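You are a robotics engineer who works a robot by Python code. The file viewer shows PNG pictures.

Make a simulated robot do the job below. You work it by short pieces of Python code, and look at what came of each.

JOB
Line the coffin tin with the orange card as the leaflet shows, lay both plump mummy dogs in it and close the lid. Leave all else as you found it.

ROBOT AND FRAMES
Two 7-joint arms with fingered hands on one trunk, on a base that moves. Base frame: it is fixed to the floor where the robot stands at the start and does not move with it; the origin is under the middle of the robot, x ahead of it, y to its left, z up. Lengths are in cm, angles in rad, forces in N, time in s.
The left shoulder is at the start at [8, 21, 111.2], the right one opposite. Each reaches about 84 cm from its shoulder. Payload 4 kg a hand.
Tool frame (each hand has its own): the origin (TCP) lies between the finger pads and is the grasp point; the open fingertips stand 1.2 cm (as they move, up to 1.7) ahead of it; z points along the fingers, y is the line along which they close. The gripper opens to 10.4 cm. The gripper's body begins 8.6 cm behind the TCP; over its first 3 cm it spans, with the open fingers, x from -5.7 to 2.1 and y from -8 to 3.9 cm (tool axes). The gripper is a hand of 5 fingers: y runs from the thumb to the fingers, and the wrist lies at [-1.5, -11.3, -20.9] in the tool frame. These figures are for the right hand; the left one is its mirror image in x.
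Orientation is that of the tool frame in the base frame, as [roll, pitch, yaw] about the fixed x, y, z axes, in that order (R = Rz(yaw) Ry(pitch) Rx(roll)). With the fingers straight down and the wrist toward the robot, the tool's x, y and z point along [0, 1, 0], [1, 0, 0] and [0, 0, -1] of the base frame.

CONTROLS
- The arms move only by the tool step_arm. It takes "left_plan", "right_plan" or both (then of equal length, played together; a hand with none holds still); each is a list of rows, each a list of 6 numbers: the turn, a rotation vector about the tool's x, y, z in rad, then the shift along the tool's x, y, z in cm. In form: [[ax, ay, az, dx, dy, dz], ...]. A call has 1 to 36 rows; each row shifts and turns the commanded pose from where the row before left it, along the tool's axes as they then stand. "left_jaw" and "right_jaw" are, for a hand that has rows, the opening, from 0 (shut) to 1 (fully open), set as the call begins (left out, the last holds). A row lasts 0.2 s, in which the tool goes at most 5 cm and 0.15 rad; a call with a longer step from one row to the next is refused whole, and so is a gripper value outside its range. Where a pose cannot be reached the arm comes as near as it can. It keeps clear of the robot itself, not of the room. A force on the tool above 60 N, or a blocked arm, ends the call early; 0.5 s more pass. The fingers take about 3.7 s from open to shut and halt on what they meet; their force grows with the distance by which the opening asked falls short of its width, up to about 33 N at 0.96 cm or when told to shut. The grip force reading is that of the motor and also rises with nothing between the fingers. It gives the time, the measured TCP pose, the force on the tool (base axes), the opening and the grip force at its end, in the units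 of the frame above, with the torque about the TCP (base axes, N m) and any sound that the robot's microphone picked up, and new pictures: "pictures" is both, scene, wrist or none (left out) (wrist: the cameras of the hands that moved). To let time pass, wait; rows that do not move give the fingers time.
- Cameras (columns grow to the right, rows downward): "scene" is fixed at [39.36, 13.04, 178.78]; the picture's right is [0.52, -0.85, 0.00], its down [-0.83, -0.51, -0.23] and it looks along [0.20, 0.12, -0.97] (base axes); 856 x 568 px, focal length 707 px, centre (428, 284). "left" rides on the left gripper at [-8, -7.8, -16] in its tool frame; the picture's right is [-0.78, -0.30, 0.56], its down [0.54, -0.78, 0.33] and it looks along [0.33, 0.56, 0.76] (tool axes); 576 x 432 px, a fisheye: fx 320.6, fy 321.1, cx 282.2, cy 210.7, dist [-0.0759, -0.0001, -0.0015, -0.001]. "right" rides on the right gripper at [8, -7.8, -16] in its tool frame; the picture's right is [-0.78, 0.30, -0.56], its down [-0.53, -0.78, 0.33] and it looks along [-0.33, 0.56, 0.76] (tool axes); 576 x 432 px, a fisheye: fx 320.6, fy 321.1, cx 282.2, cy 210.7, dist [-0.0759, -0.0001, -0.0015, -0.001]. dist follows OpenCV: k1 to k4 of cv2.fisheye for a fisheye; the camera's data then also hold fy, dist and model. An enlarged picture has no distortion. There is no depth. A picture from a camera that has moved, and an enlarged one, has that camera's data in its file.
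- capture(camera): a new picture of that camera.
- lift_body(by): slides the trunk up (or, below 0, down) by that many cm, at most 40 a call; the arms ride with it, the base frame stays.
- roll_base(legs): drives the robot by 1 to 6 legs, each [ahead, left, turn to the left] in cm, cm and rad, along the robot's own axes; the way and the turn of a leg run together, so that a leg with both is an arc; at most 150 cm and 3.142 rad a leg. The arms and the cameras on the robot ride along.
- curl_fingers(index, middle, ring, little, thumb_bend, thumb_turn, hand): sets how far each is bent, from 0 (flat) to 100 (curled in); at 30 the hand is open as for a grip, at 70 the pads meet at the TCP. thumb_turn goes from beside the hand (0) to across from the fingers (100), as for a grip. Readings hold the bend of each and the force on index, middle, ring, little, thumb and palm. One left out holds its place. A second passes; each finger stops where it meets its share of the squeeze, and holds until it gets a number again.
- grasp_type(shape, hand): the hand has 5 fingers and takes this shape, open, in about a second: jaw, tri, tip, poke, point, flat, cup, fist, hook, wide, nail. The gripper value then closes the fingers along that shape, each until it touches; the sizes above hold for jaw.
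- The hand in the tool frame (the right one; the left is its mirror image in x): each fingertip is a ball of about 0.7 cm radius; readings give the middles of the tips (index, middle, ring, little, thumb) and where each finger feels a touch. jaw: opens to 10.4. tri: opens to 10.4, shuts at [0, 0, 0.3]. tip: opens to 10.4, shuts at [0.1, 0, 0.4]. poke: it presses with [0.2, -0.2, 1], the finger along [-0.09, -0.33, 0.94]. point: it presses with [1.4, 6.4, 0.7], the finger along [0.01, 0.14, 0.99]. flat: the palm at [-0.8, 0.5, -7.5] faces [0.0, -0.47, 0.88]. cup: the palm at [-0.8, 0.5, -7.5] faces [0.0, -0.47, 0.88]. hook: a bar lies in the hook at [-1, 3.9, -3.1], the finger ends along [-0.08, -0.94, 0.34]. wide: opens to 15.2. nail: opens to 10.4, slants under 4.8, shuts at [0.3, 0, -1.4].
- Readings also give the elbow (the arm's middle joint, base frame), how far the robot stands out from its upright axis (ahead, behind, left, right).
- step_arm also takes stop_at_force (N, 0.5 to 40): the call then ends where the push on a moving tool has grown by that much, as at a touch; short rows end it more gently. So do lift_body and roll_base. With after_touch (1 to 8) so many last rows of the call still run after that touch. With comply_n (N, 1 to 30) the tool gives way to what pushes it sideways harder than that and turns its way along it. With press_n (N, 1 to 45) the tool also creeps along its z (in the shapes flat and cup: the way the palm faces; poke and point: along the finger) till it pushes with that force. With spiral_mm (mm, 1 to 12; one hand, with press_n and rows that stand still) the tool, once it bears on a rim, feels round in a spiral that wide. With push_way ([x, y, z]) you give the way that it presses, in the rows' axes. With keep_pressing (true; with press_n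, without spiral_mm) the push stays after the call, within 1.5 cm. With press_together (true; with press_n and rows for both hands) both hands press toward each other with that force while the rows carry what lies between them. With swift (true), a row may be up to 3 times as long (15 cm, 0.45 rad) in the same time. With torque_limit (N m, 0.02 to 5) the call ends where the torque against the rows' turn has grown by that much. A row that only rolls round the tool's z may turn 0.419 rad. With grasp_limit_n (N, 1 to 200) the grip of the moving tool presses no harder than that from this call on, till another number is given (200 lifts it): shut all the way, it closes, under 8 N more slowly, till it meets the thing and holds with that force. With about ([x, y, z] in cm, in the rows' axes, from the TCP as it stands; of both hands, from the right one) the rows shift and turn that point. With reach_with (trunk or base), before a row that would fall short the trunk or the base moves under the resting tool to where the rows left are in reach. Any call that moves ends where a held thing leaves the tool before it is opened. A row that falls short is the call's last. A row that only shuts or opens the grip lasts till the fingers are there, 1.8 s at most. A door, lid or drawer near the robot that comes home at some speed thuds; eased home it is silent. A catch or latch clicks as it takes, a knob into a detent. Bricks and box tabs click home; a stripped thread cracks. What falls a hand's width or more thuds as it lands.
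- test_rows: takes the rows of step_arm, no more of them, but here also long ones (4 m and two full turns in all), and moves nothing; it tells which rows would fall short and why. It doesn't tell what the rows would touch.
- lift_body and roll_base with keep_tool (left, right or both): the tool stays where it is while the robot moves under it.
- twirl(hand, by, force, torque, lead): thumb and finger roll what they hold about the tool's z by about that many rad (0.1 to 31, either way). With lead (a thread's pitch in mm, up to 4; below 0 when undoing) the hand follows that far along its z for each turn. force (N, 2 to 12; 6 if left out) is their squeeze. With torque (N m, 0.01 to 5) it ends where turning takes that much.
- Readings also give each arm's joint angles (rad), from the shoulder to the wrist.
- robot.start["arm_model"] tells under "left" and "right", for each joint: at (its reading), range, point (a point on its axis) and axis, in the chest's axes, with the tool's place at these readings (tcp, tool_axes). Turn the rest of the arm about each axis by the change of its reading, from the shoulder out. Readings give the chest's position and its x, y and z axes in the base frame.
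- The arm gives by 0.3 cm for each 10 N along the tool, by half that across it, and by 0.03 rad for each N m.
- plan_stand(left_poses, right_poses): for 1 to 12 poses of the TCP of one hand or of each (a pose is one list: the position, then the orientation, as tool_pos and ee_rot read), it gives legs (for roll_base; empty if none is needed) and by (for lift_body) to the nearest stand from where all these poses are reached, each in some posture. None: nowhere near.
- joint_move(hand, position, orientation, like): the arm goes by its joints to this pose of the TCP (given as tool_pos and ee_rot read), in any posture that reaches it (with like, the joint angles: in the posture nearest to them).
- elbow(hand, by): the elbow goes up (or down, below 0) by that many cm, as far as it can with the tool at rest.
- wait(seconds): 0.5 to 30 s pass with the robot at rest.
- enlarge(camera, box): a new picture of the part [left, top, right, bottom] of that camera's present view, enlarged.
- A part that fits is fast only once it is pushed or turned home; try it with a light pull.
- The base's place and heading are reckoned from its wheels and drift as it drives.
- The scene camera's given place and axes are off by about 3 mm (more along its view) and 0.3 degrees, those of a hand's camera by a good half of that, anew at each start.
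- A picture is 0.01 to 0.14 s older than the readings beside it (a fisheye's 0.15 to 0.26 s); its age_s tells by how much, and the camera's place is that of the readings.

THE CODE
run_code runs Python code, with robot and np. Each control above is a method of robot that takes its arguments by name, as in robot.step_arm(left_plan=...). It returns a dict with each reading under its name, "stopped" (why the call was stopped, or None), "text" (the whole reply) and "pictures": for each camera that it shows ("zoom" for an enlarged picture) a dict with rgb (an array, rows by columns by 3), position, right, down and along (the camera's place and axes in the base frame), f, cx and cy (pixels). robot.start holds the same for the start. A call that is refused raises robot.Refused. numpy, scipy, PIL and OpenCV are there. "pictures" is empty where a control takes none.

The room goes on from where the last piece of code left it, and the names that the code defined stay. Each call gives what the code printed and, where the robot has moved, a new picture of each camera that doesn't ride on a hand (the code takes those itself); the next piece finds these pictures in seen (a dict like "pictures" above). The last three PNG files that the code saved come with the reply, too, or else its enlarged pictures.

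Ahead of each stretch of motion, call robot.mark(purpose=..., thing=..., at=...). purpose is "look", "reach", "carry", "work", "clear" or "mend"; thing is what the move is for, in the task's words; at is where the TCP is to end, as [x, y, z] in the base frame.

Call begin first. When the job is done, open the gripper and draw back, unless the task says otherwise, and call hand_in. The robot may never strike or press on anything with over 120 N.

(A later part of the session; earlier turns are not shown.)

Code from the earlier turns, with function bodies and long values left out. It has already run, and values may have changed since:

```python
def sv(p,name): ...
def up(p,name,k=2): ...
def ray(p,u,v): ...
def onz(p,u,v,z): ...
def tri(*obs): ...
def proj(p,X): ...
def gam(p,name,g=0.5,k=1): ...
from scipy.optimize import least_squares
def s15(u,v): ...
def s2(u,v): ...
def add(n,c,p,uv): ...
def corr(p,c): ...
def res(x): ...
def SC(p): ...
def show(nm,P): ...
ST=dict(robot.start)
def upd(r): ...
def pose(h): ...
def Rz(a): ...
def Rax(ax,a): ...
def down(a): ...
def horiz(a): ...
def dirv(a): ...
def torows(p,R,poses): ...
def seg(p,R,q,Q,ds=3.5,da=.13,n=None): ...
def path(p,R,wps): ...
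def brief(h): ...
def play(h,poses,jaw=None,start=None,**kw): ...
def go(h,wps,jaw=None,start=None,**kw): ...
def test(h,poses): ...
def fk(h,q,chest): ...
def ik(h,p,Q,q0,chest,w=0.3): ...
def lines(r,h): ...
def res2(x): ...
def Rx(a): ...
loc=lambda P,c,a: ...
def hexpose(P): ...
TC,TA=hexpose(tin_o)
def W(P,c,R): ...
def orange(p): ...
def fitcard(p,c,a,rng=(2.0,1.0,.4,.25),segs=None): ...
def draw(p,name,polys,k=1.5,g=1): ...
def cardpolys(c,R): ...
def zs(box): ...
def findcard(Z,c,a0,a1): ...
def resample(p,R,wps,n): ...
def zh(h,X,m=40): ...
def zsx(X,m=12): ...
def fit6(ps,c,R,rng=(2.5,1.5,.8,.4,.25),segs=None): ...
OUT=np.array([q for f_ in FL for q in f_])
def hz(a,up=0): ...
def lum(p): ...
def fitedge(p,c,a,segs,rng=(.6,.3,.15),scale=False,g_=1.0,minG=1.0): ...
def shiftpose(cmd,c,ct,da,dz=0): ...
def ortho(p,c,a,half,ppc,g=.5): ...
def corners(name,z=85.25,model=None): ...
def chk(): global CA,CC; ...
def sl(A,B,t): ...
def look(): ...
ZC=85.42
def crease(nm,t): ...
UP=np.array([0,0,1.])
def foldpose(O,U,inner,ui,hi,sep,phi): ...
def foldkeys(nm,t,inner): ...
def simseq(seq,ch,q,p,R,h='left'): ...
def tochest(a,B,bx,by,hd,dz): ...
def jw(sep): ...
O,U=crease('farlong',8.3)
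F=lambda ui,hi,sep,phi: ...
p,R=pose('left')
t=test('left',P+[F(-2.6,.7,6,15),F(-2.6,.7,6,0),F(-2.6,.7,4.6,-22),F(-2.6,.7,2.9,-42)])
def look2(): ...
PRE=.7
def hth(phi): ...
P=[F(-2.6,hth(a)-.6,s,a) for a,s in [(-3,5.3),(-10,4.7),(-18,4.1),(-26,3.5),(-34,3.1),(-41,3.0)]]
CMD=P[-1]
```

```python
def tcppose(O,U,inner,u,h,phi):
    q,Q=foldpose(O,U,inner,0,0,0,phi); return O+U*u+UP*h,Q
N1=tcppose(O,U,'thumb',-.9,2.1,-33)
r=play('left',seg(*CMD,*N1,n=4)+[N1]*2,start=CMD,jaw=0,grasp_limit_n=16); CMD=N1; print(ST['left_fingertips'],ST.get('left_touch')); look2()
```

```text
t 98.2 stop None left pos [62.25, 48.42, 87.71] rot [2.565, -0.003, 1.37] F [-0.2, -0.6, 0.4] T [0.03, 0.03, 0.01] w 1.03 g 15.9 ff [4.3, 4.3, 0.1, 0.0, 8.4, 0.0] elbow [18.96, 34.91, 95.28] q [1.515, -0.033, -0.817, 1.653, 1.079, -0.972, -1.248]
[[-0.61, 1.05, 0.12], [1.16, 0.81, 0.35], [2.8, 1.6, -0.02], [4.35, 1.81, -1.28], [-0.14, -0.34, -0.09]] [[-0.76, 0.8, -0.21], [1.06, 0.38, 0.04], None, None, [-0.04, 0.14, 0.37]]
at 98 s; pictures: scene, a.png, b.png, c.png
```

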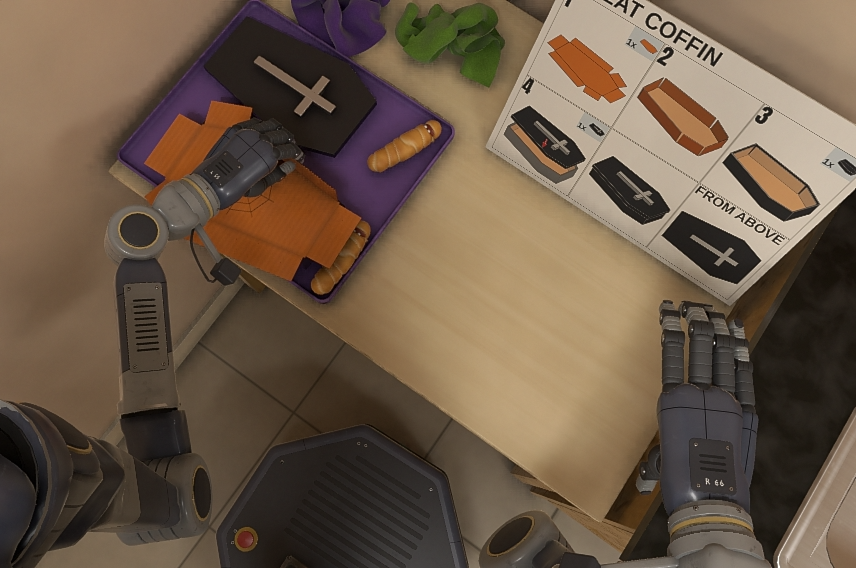

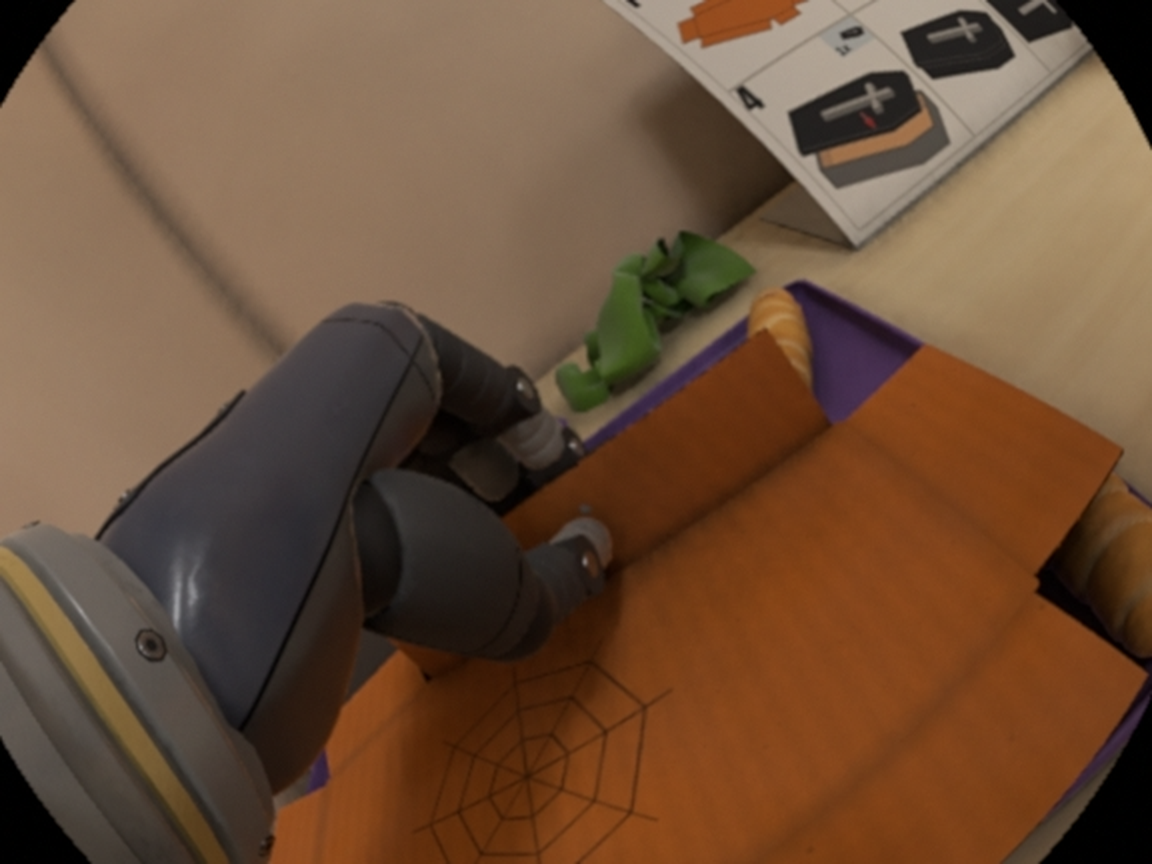

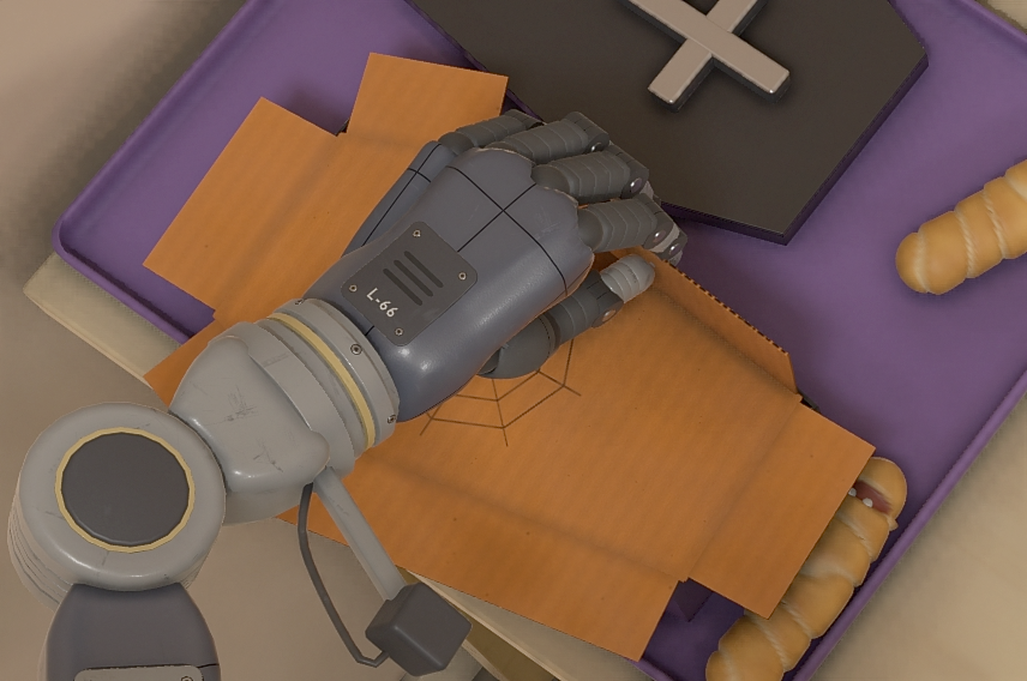

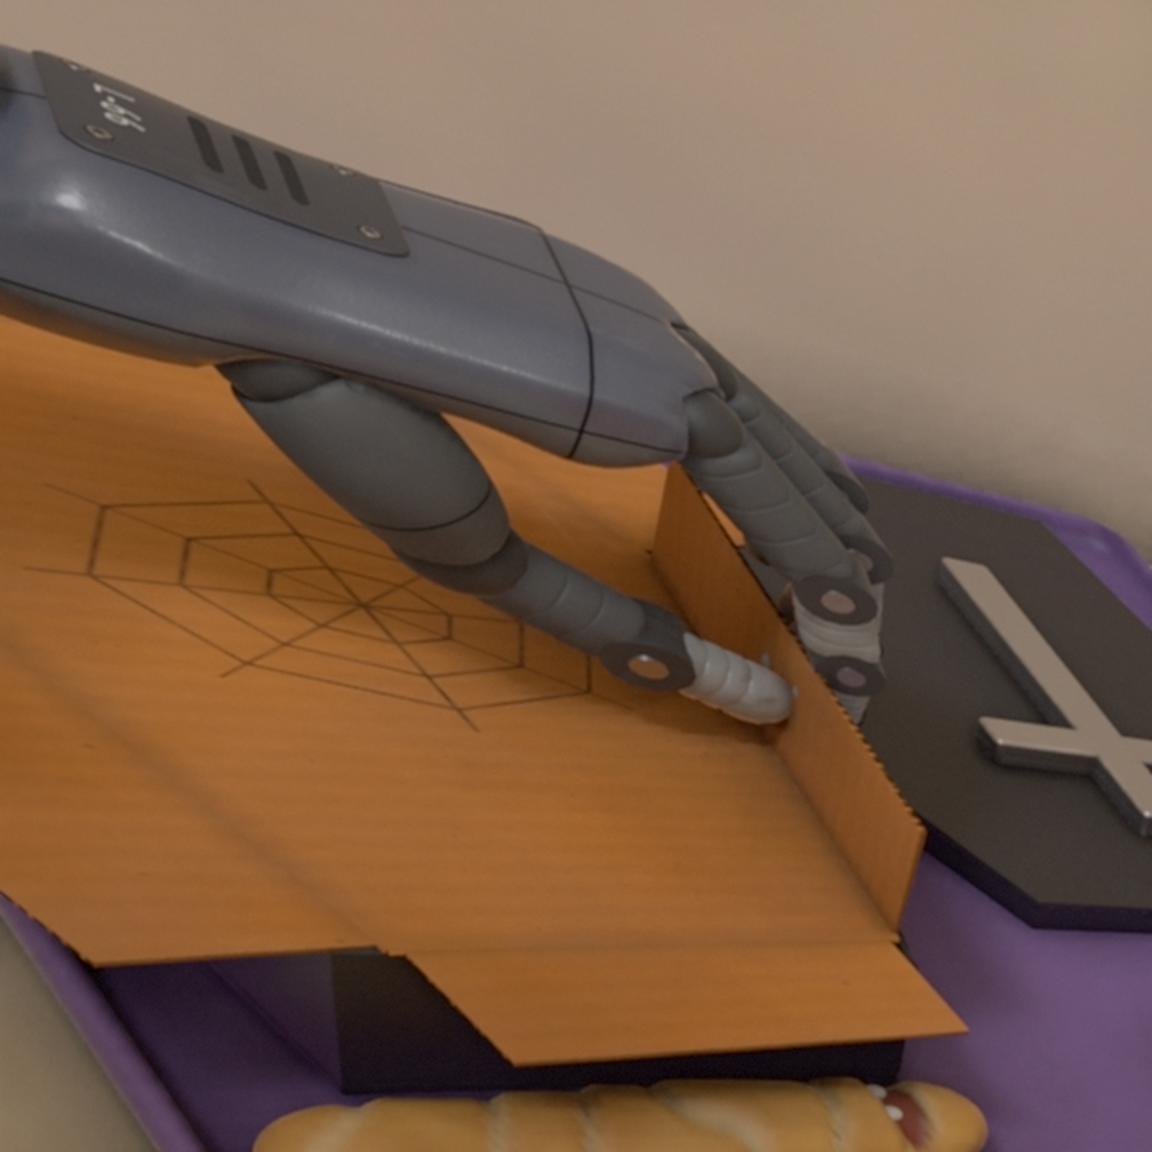

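```python
q,Q=tcppose(O,U,'thumb',-1.3,1.85,-38); N1=(q,Rz(-3)@Q)
r=play('left',seg(*CMD,*N1,n=3)+[N1]*2,start=CMD,jaw=0,grasp_limit_n=200); CMD=N1; print(ST['left_fingertips'],ST.get('left_touch'))
def look2():
    global VA,VB,VC
    VA=robot.capture(camera='left')['pictures']['left']; VB=zsx(W(OUT,TC,Rz(TA)),8); VC=robot.enlarge(camera='right',box=[0,50,75,190])['pictures']['zoom']
    up(VA,'a.png'); gam(VB,'b.png',g=.7,k=1.5); gam(VC,'c.png',g=.7,k=2)
look2()
```

```text
t 99.4 stop None left pos [61.94, 48.53, 87.37] rot [2.48, 0.0, 1.314] F [0.6, -0.7, -0.2] T [0.04, 0.06, 0.0] w 0.44 g 32.5 ff [14.8, 10.9, 0.3, 0.0, 25.7, 0.1] elbow [19.3, 35.01, 95.01] q [1.539, -0.03, -0.78, 1.583, 1.251, -1.035, -1.422]
[[-0.87, 0.97, 0.3], [0.85, 0.61, 0.44], [2.67, 0.77, -0.17], [4.21, 1.5, -1.34], [-0.39, 0.05, -0.09]] [[-0.98, 0.74, 0.14], [0.82, 0.19, 0.16], None, None, [-0.35, 0.33, 0.07]]
at 99 s; pictures: scene, a.png, b.png, c.png
```

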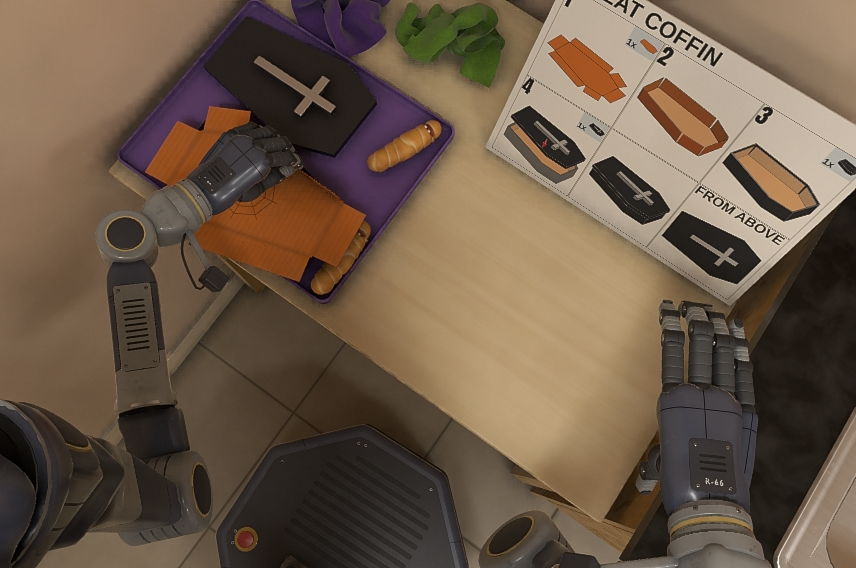

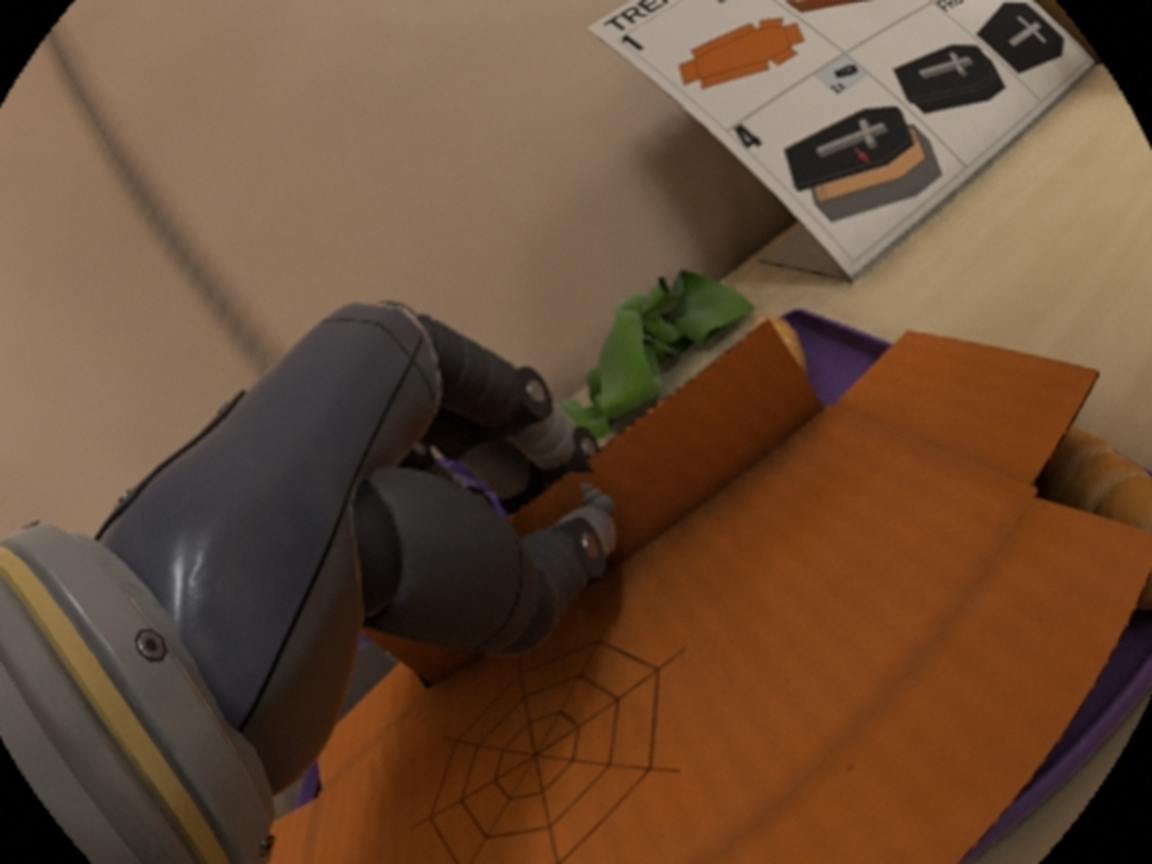

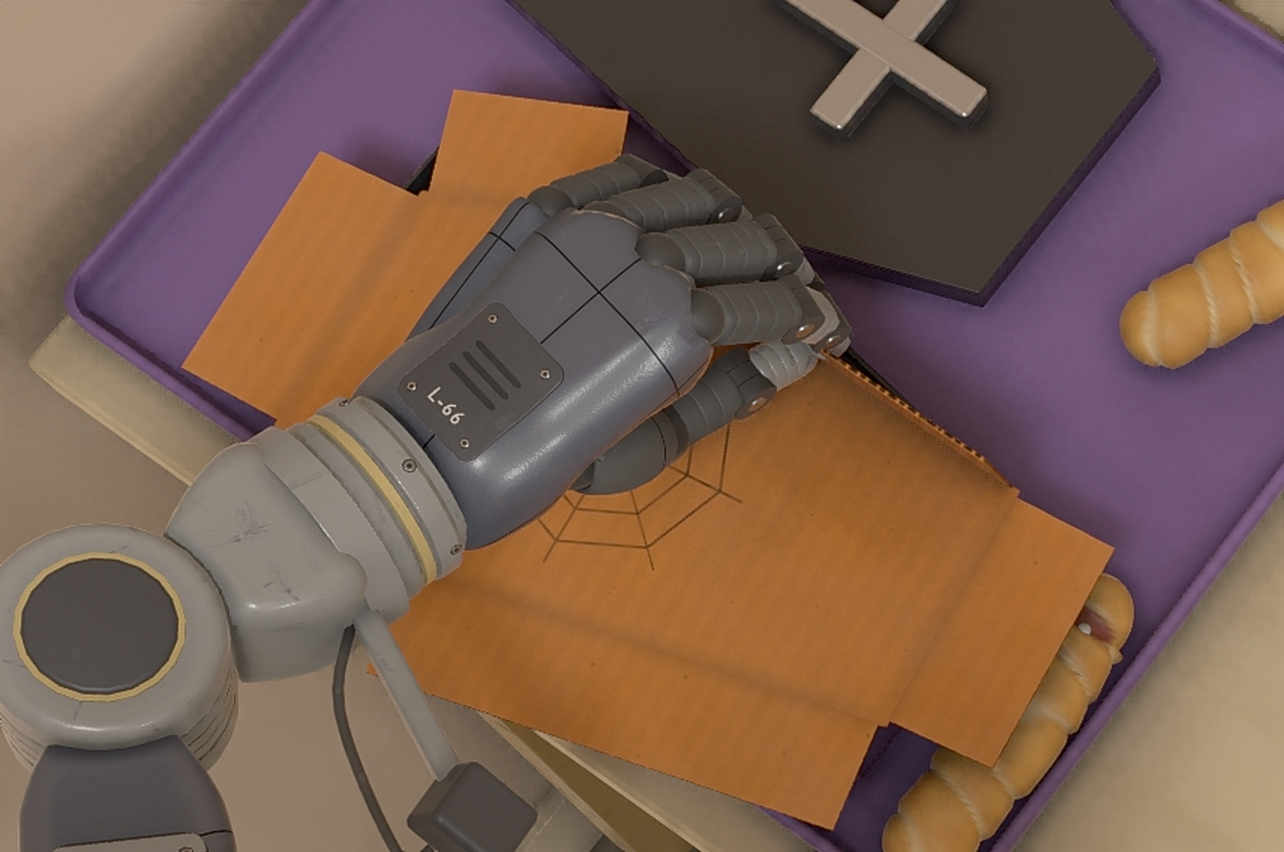

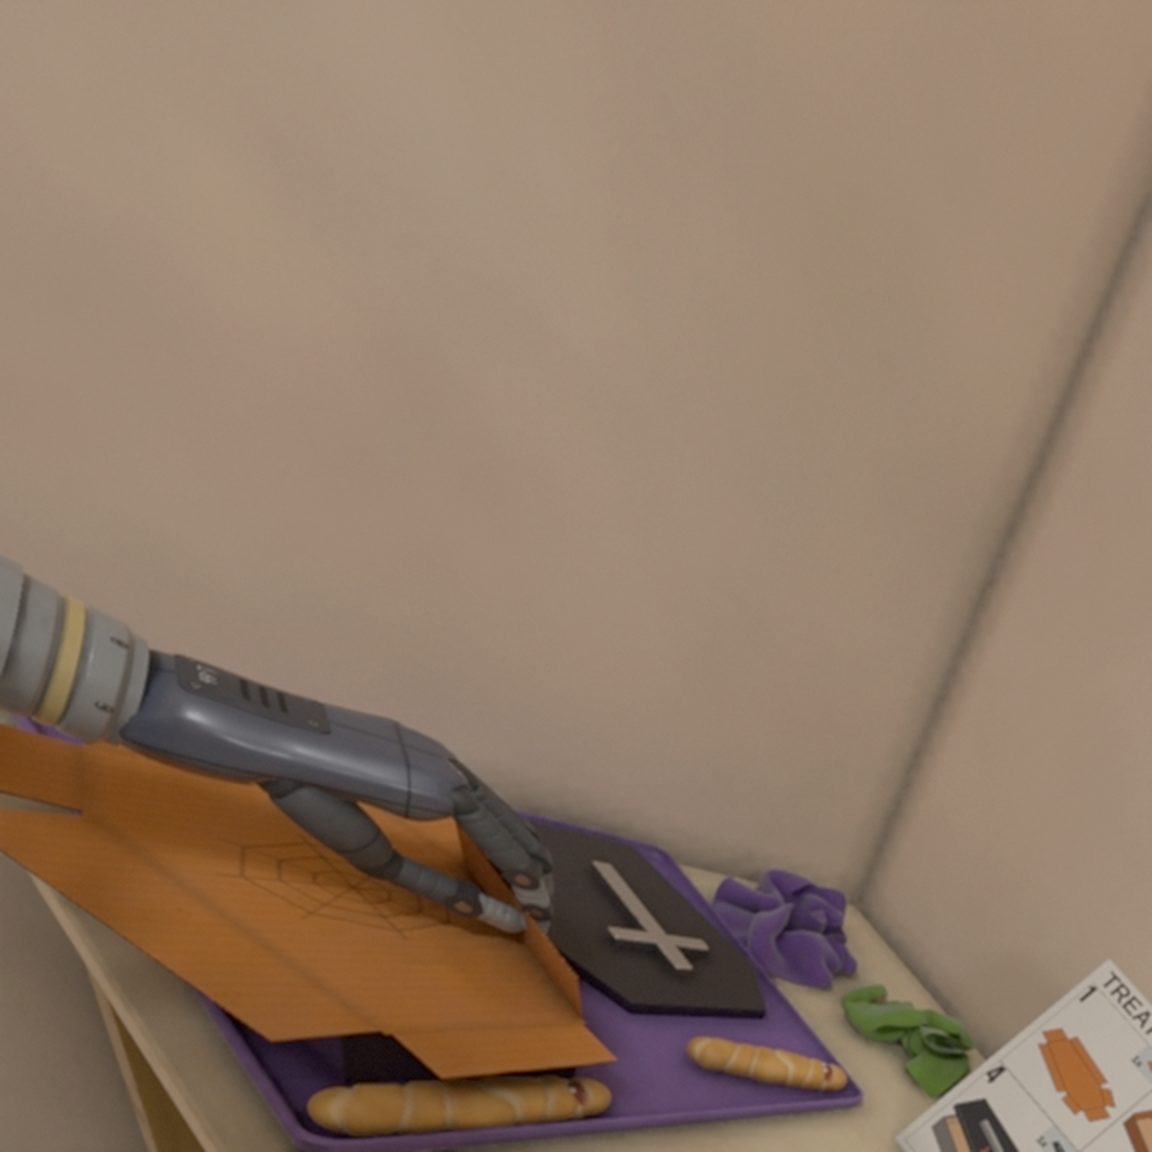

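```python
def cardpick(p,picks,z=ZC,sc=s15):
    A=np.array([OUT[i] if isinstance(i,int) else i for i,_ in picks],float);B=np.array([onz(p,*sc(*uv),z)[:2] for _,uv in picks])
    f=lambda q:(W(A,np.r_[q[:2],0],Rz(q[2]))[:,:2]-B).ravel()
    s=least_squares(f,[TC[0],TC[1],TA]);c=np.r_[s.x[:2],z];print('card',c,round(s.x[2],2),'in tin',loc(c,TC,TA),round(s.x[2]-TA,2),'res',abs(s.fun).max().round(2));return c,s.x[2]
# OUT: 0 foot near,1 foot far,2 farlong foot,3 farlong sh,4 farshort sh,5 farshort head,6 head far,7 head near,8 nearshort head,9 nearshort sh,10 nearlong sh,11 nearlong foot
c_,a_=cardpick(VB,[(1,(1113,548)),(0,(994,766)),(11,(835,829)),(6,(320,152)),(7,(183,368)),(5,(454,90)),(4,(628,111))])
q,Q=tcppose(O,U,'thumb',-.6,1.8,-30); N1=(q,Rz(-6)@Q)
r=play('left',seg(*CMD,*N1,n=3)+[N1]*2,start=CMD,grasp_limit_n=10); CMD=N1; print(ST['left_fingertips'],ST.get('left_touch'))
def look2():
    global VA,VB,VC
    VA=robot.capture(camera='left')['pictures']['left']; VB=zsx(W(OUT,TC,Rz(TA)),8); VC=robot.enlarge(camera='right',box=[0,62,36,178])['pictures']['zoom']
    up(VA,'a.png'); gam(VB,'b.png',g=.7,k=1.5); gam(VC,'c.png',g=.7,k=2)
look2()
```

```text
card [56.75 51.17 85.42] 94.81 in tin [[-0.81  0.88]] 8.7 res 0.08
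t 100.9 stop None left pos [62.62, 48.42, 87.42] rot [2.616, -0.002, 1.265] F [0.5, -0.3, 2.9] T [0.03, 0.04, -0.05] w 0.48 g 10.2 ff [4.3, 5.4, 0.0, 0.1, 9.4, 0.1] elbow [19.34, 38.58, 95.39] q [1.468, 0.089, -0.834, 1.604, 1.105, -1.037, -1.197]
[[-0.52, 1.08, 0.24], [1.18, 0.49, 0.44], [2.74, 0.8, -0.01], [4.26, 1.45, -1.19], [-0.21, -0.22, 0.01]] [[-0.7, 0.68, 0.19], [0.97, 0.13, 0.15], None, None, [-0.02, 0.26, 0.27]]
at 101 s; pictures: scene, a.png, b.png, c.png
```

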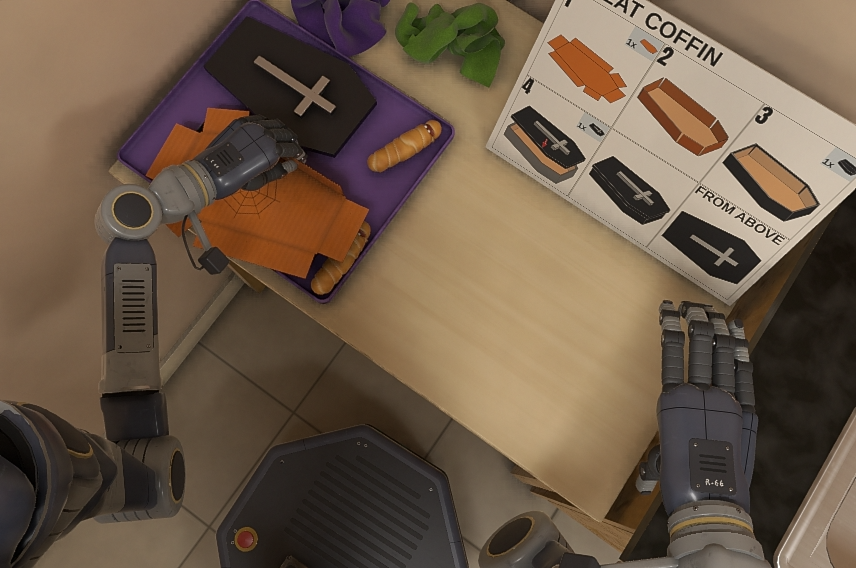

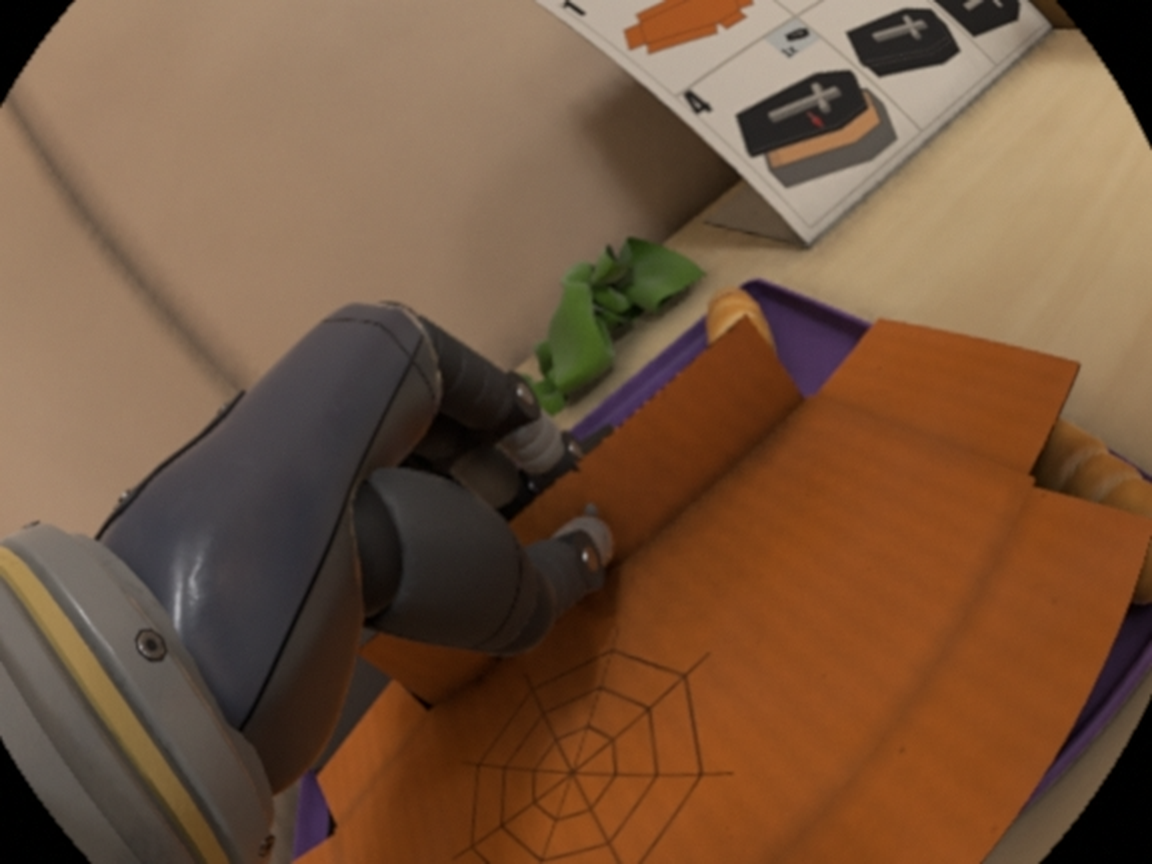

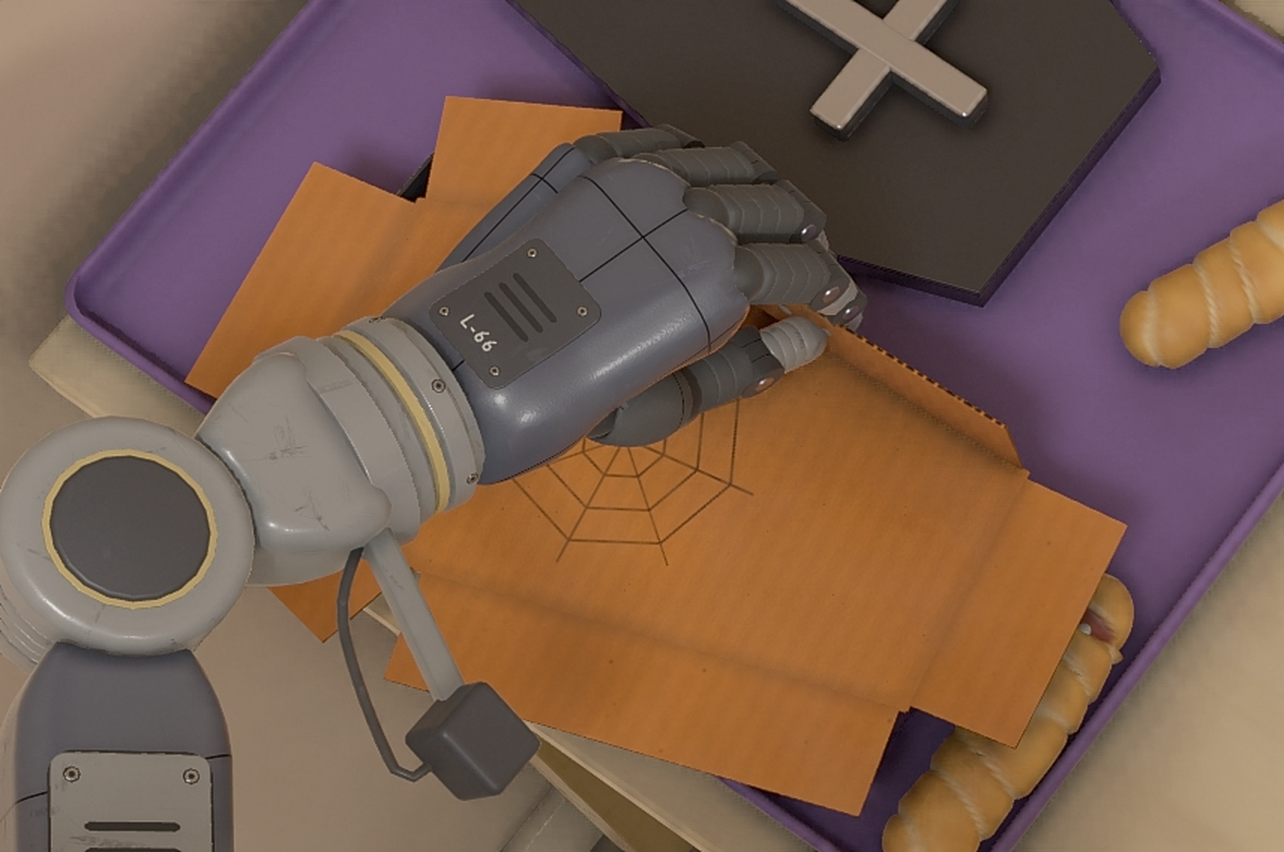

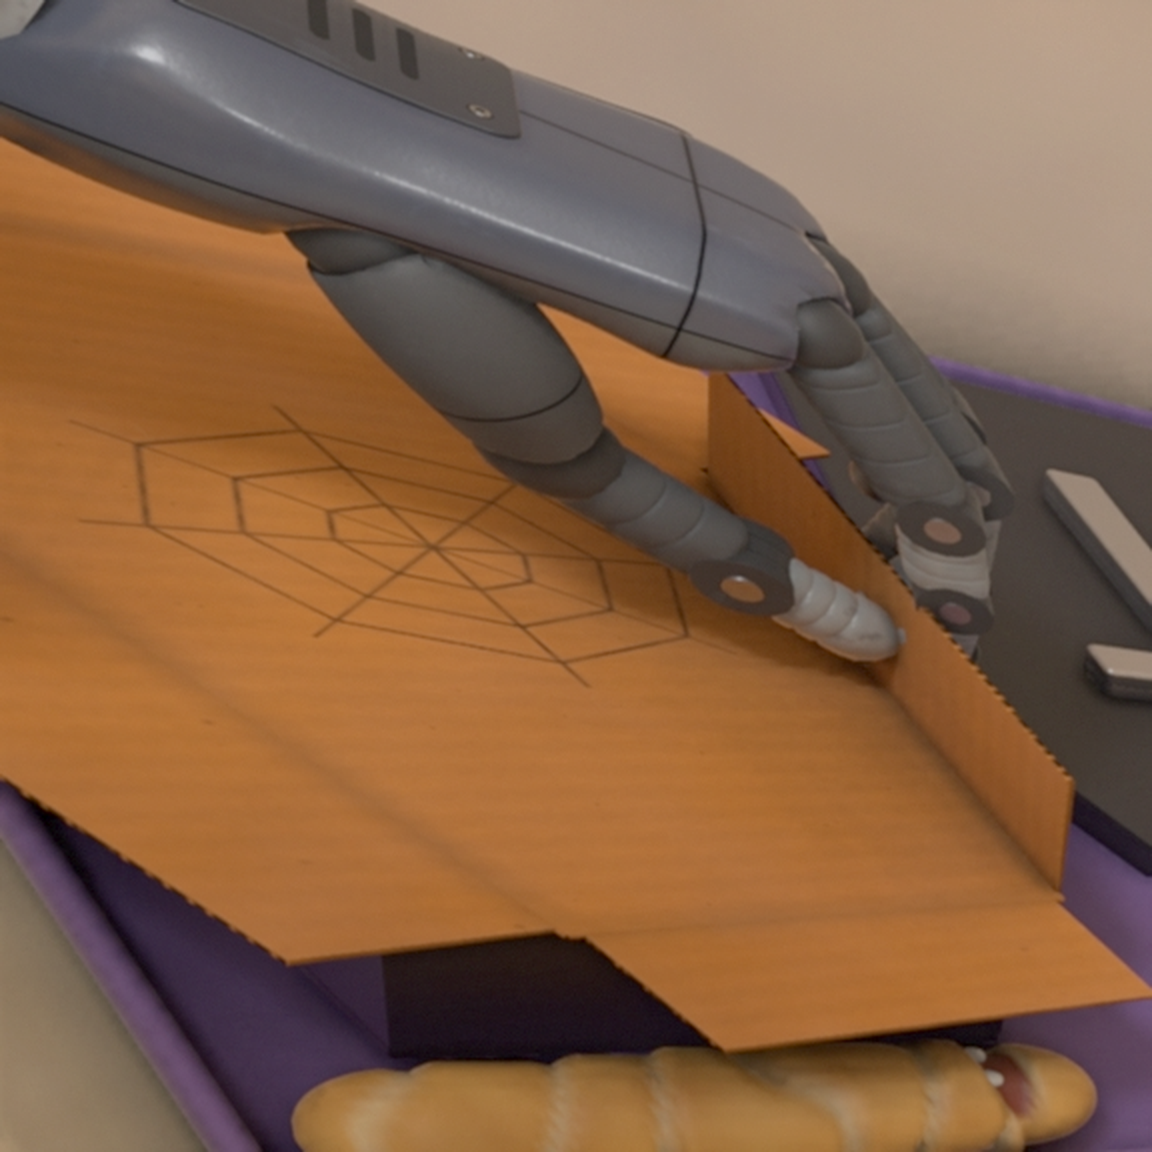

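```python
c_,a_=cardpick(VB,[(1,(1127,525)),(0,(1016,747)),(11,(861,815)),(6,(314,162)),(7,(186,381)),(5,(446,97)),(4,(621,111)),(10,(385,680))])
N0=(CMD[0]+[0,0,.55],CMD[1])
N1=shiftpose(N0,c_,TC,(TA-a_)*.85)
r=play('left',[N0]+seg(*N0,*N1,n=4)+[N1],start=CMD); CMD=N1; print(ST['left_fingertips']); look2()
```

```text
card [56.99 51.   85.42] 97.23 in tin [[-0.97  0.62]] 11.11 res 0.08
t 102.4 stop None left pos [62.8, 48.41, 87.91] rot [2.615, 0.003, 1.102] F [-0.4, -0.2, 1.2] T [0.01, 0.05, 0.02] w 0.45 g 9.8 ff [4.5, 4.1, 0.1, 0.1, 8.6, 0.1] elbow [20.18, 42.88, 95.84] q [1.421, 0.236, -0.836, 1.503, 1.257, -1.14, -1.262]
[[-0.6, 1.19, 0.44], [1.09, 0.39, 0.34], [2.7, 0.79, -0.01], [4.26, 1.23, -1.28], [-0.21, -0.25, -0.04]]
at 102 s; pictures: scene, a.png, b.png, c.png
```

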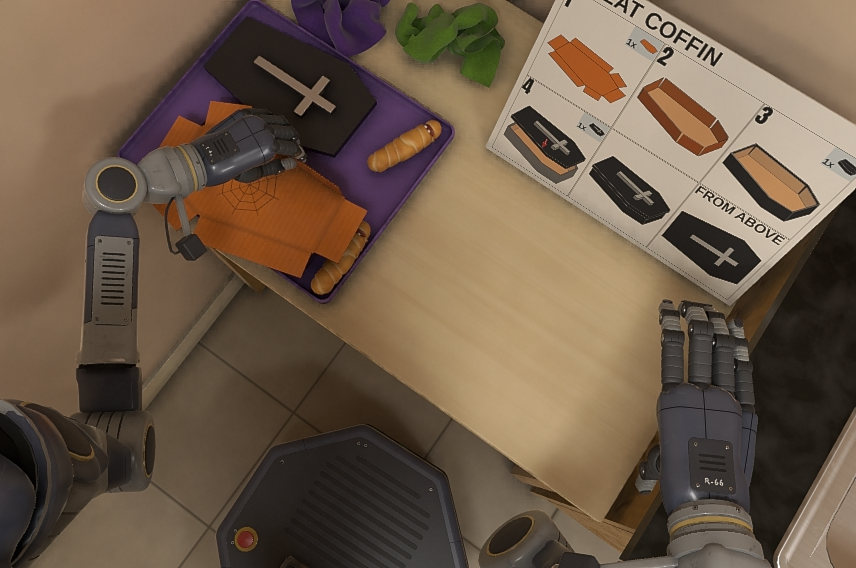

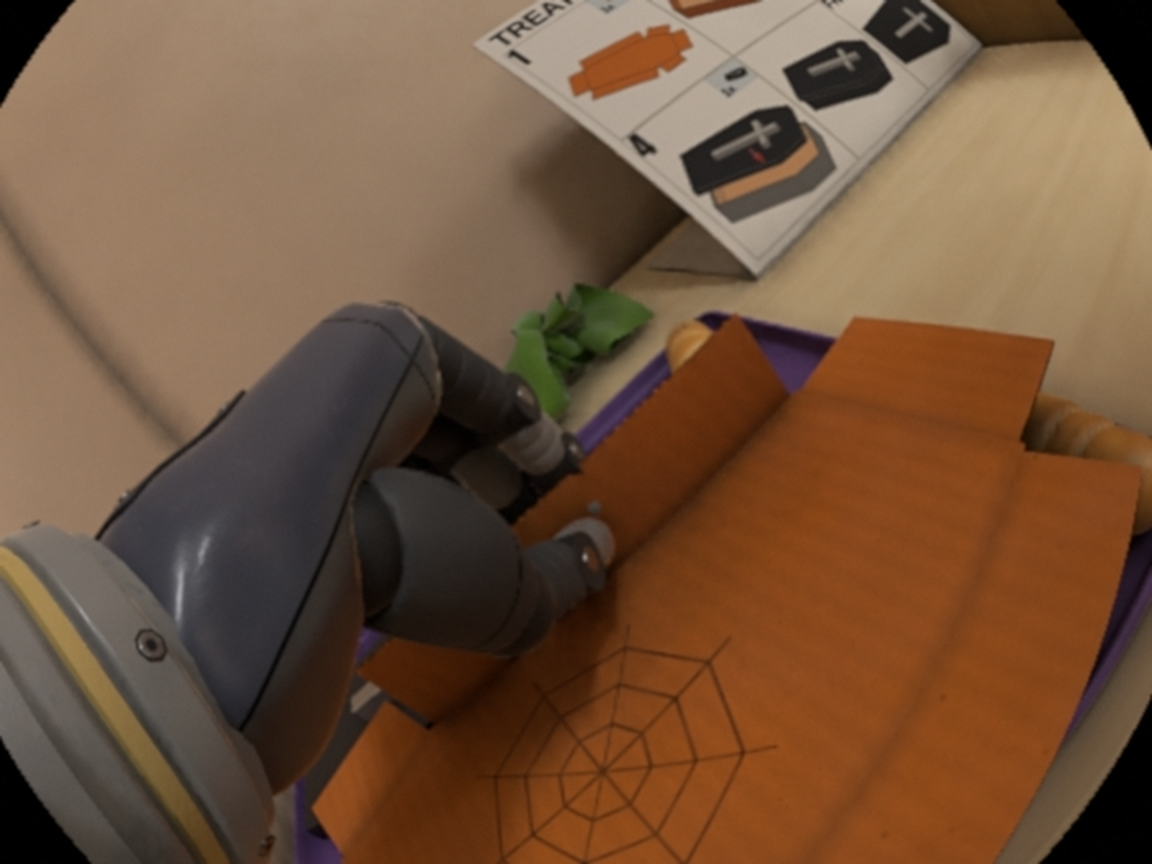

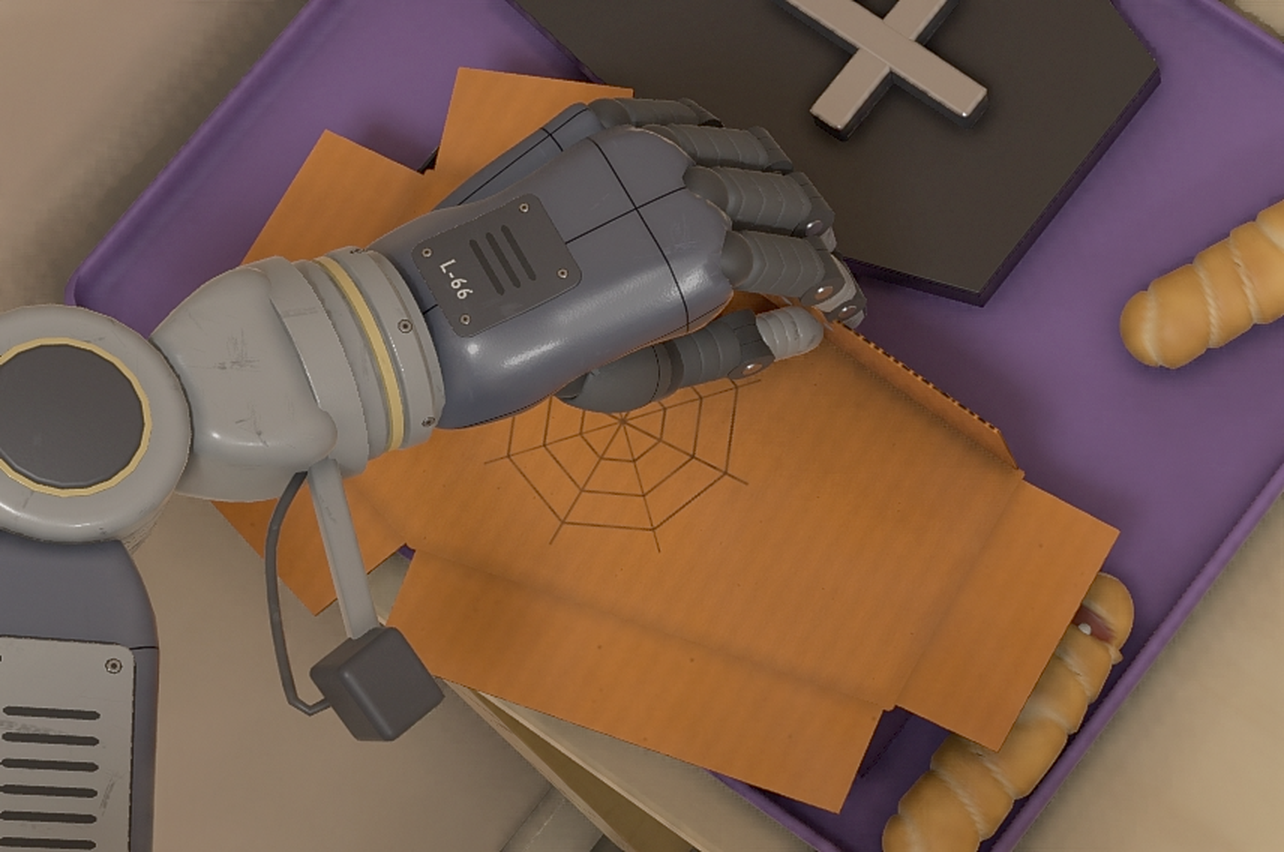

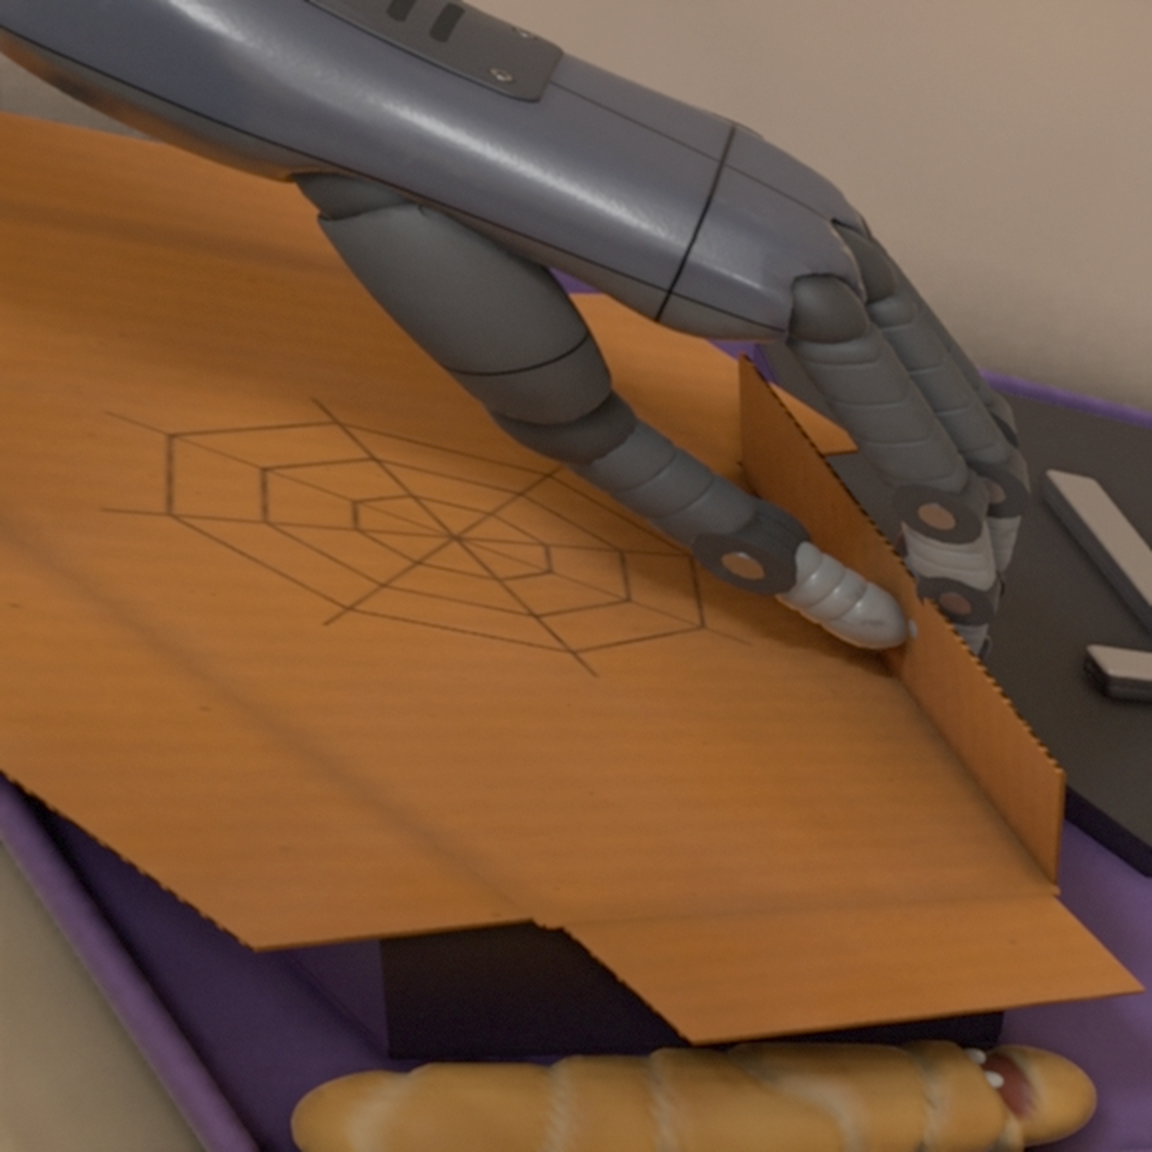

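```python
robot.mark(purpose='reach',thing='orange card',at=[63.0,59.0,85.0])
p,R=CMD; Q=down(-12)
P=[(p,R),(p+[0,0,.1],sl(R,Q,.1))]+path(p+[0,0,.1],sl(R,Q,.1),[(p+[.3,0,1],sl(R,Q,.6)),(p+[.5,.5,3.6],Q),(p+[.5,4,4.2],down(0))])
r=play('left',P,start=CMD,jaw=jw(6.0),grasp_limit_n=200); CMD=P[-1] if r['stopped'] is None else pose('left'); look2()
```

```text
t 105.7 stop None left pos [63.34, 52.53, 92.04] rot [3.139, 0.002, 1.569] F [-0.2, -2.1, 0.7] T [0.02, -0.01, -0.02] w 4.47 g 0.1 ff [0.0, 0.0, 0.1, 0.0, 0.1, 0.1] elbow [25.09, 50.75, 98.89] q [1.15, 0.546, -0.88, 1.672, 0.55, -1.354, -0.14]
at 106 s; pictures: scene, a.png, b.png, c.png
```

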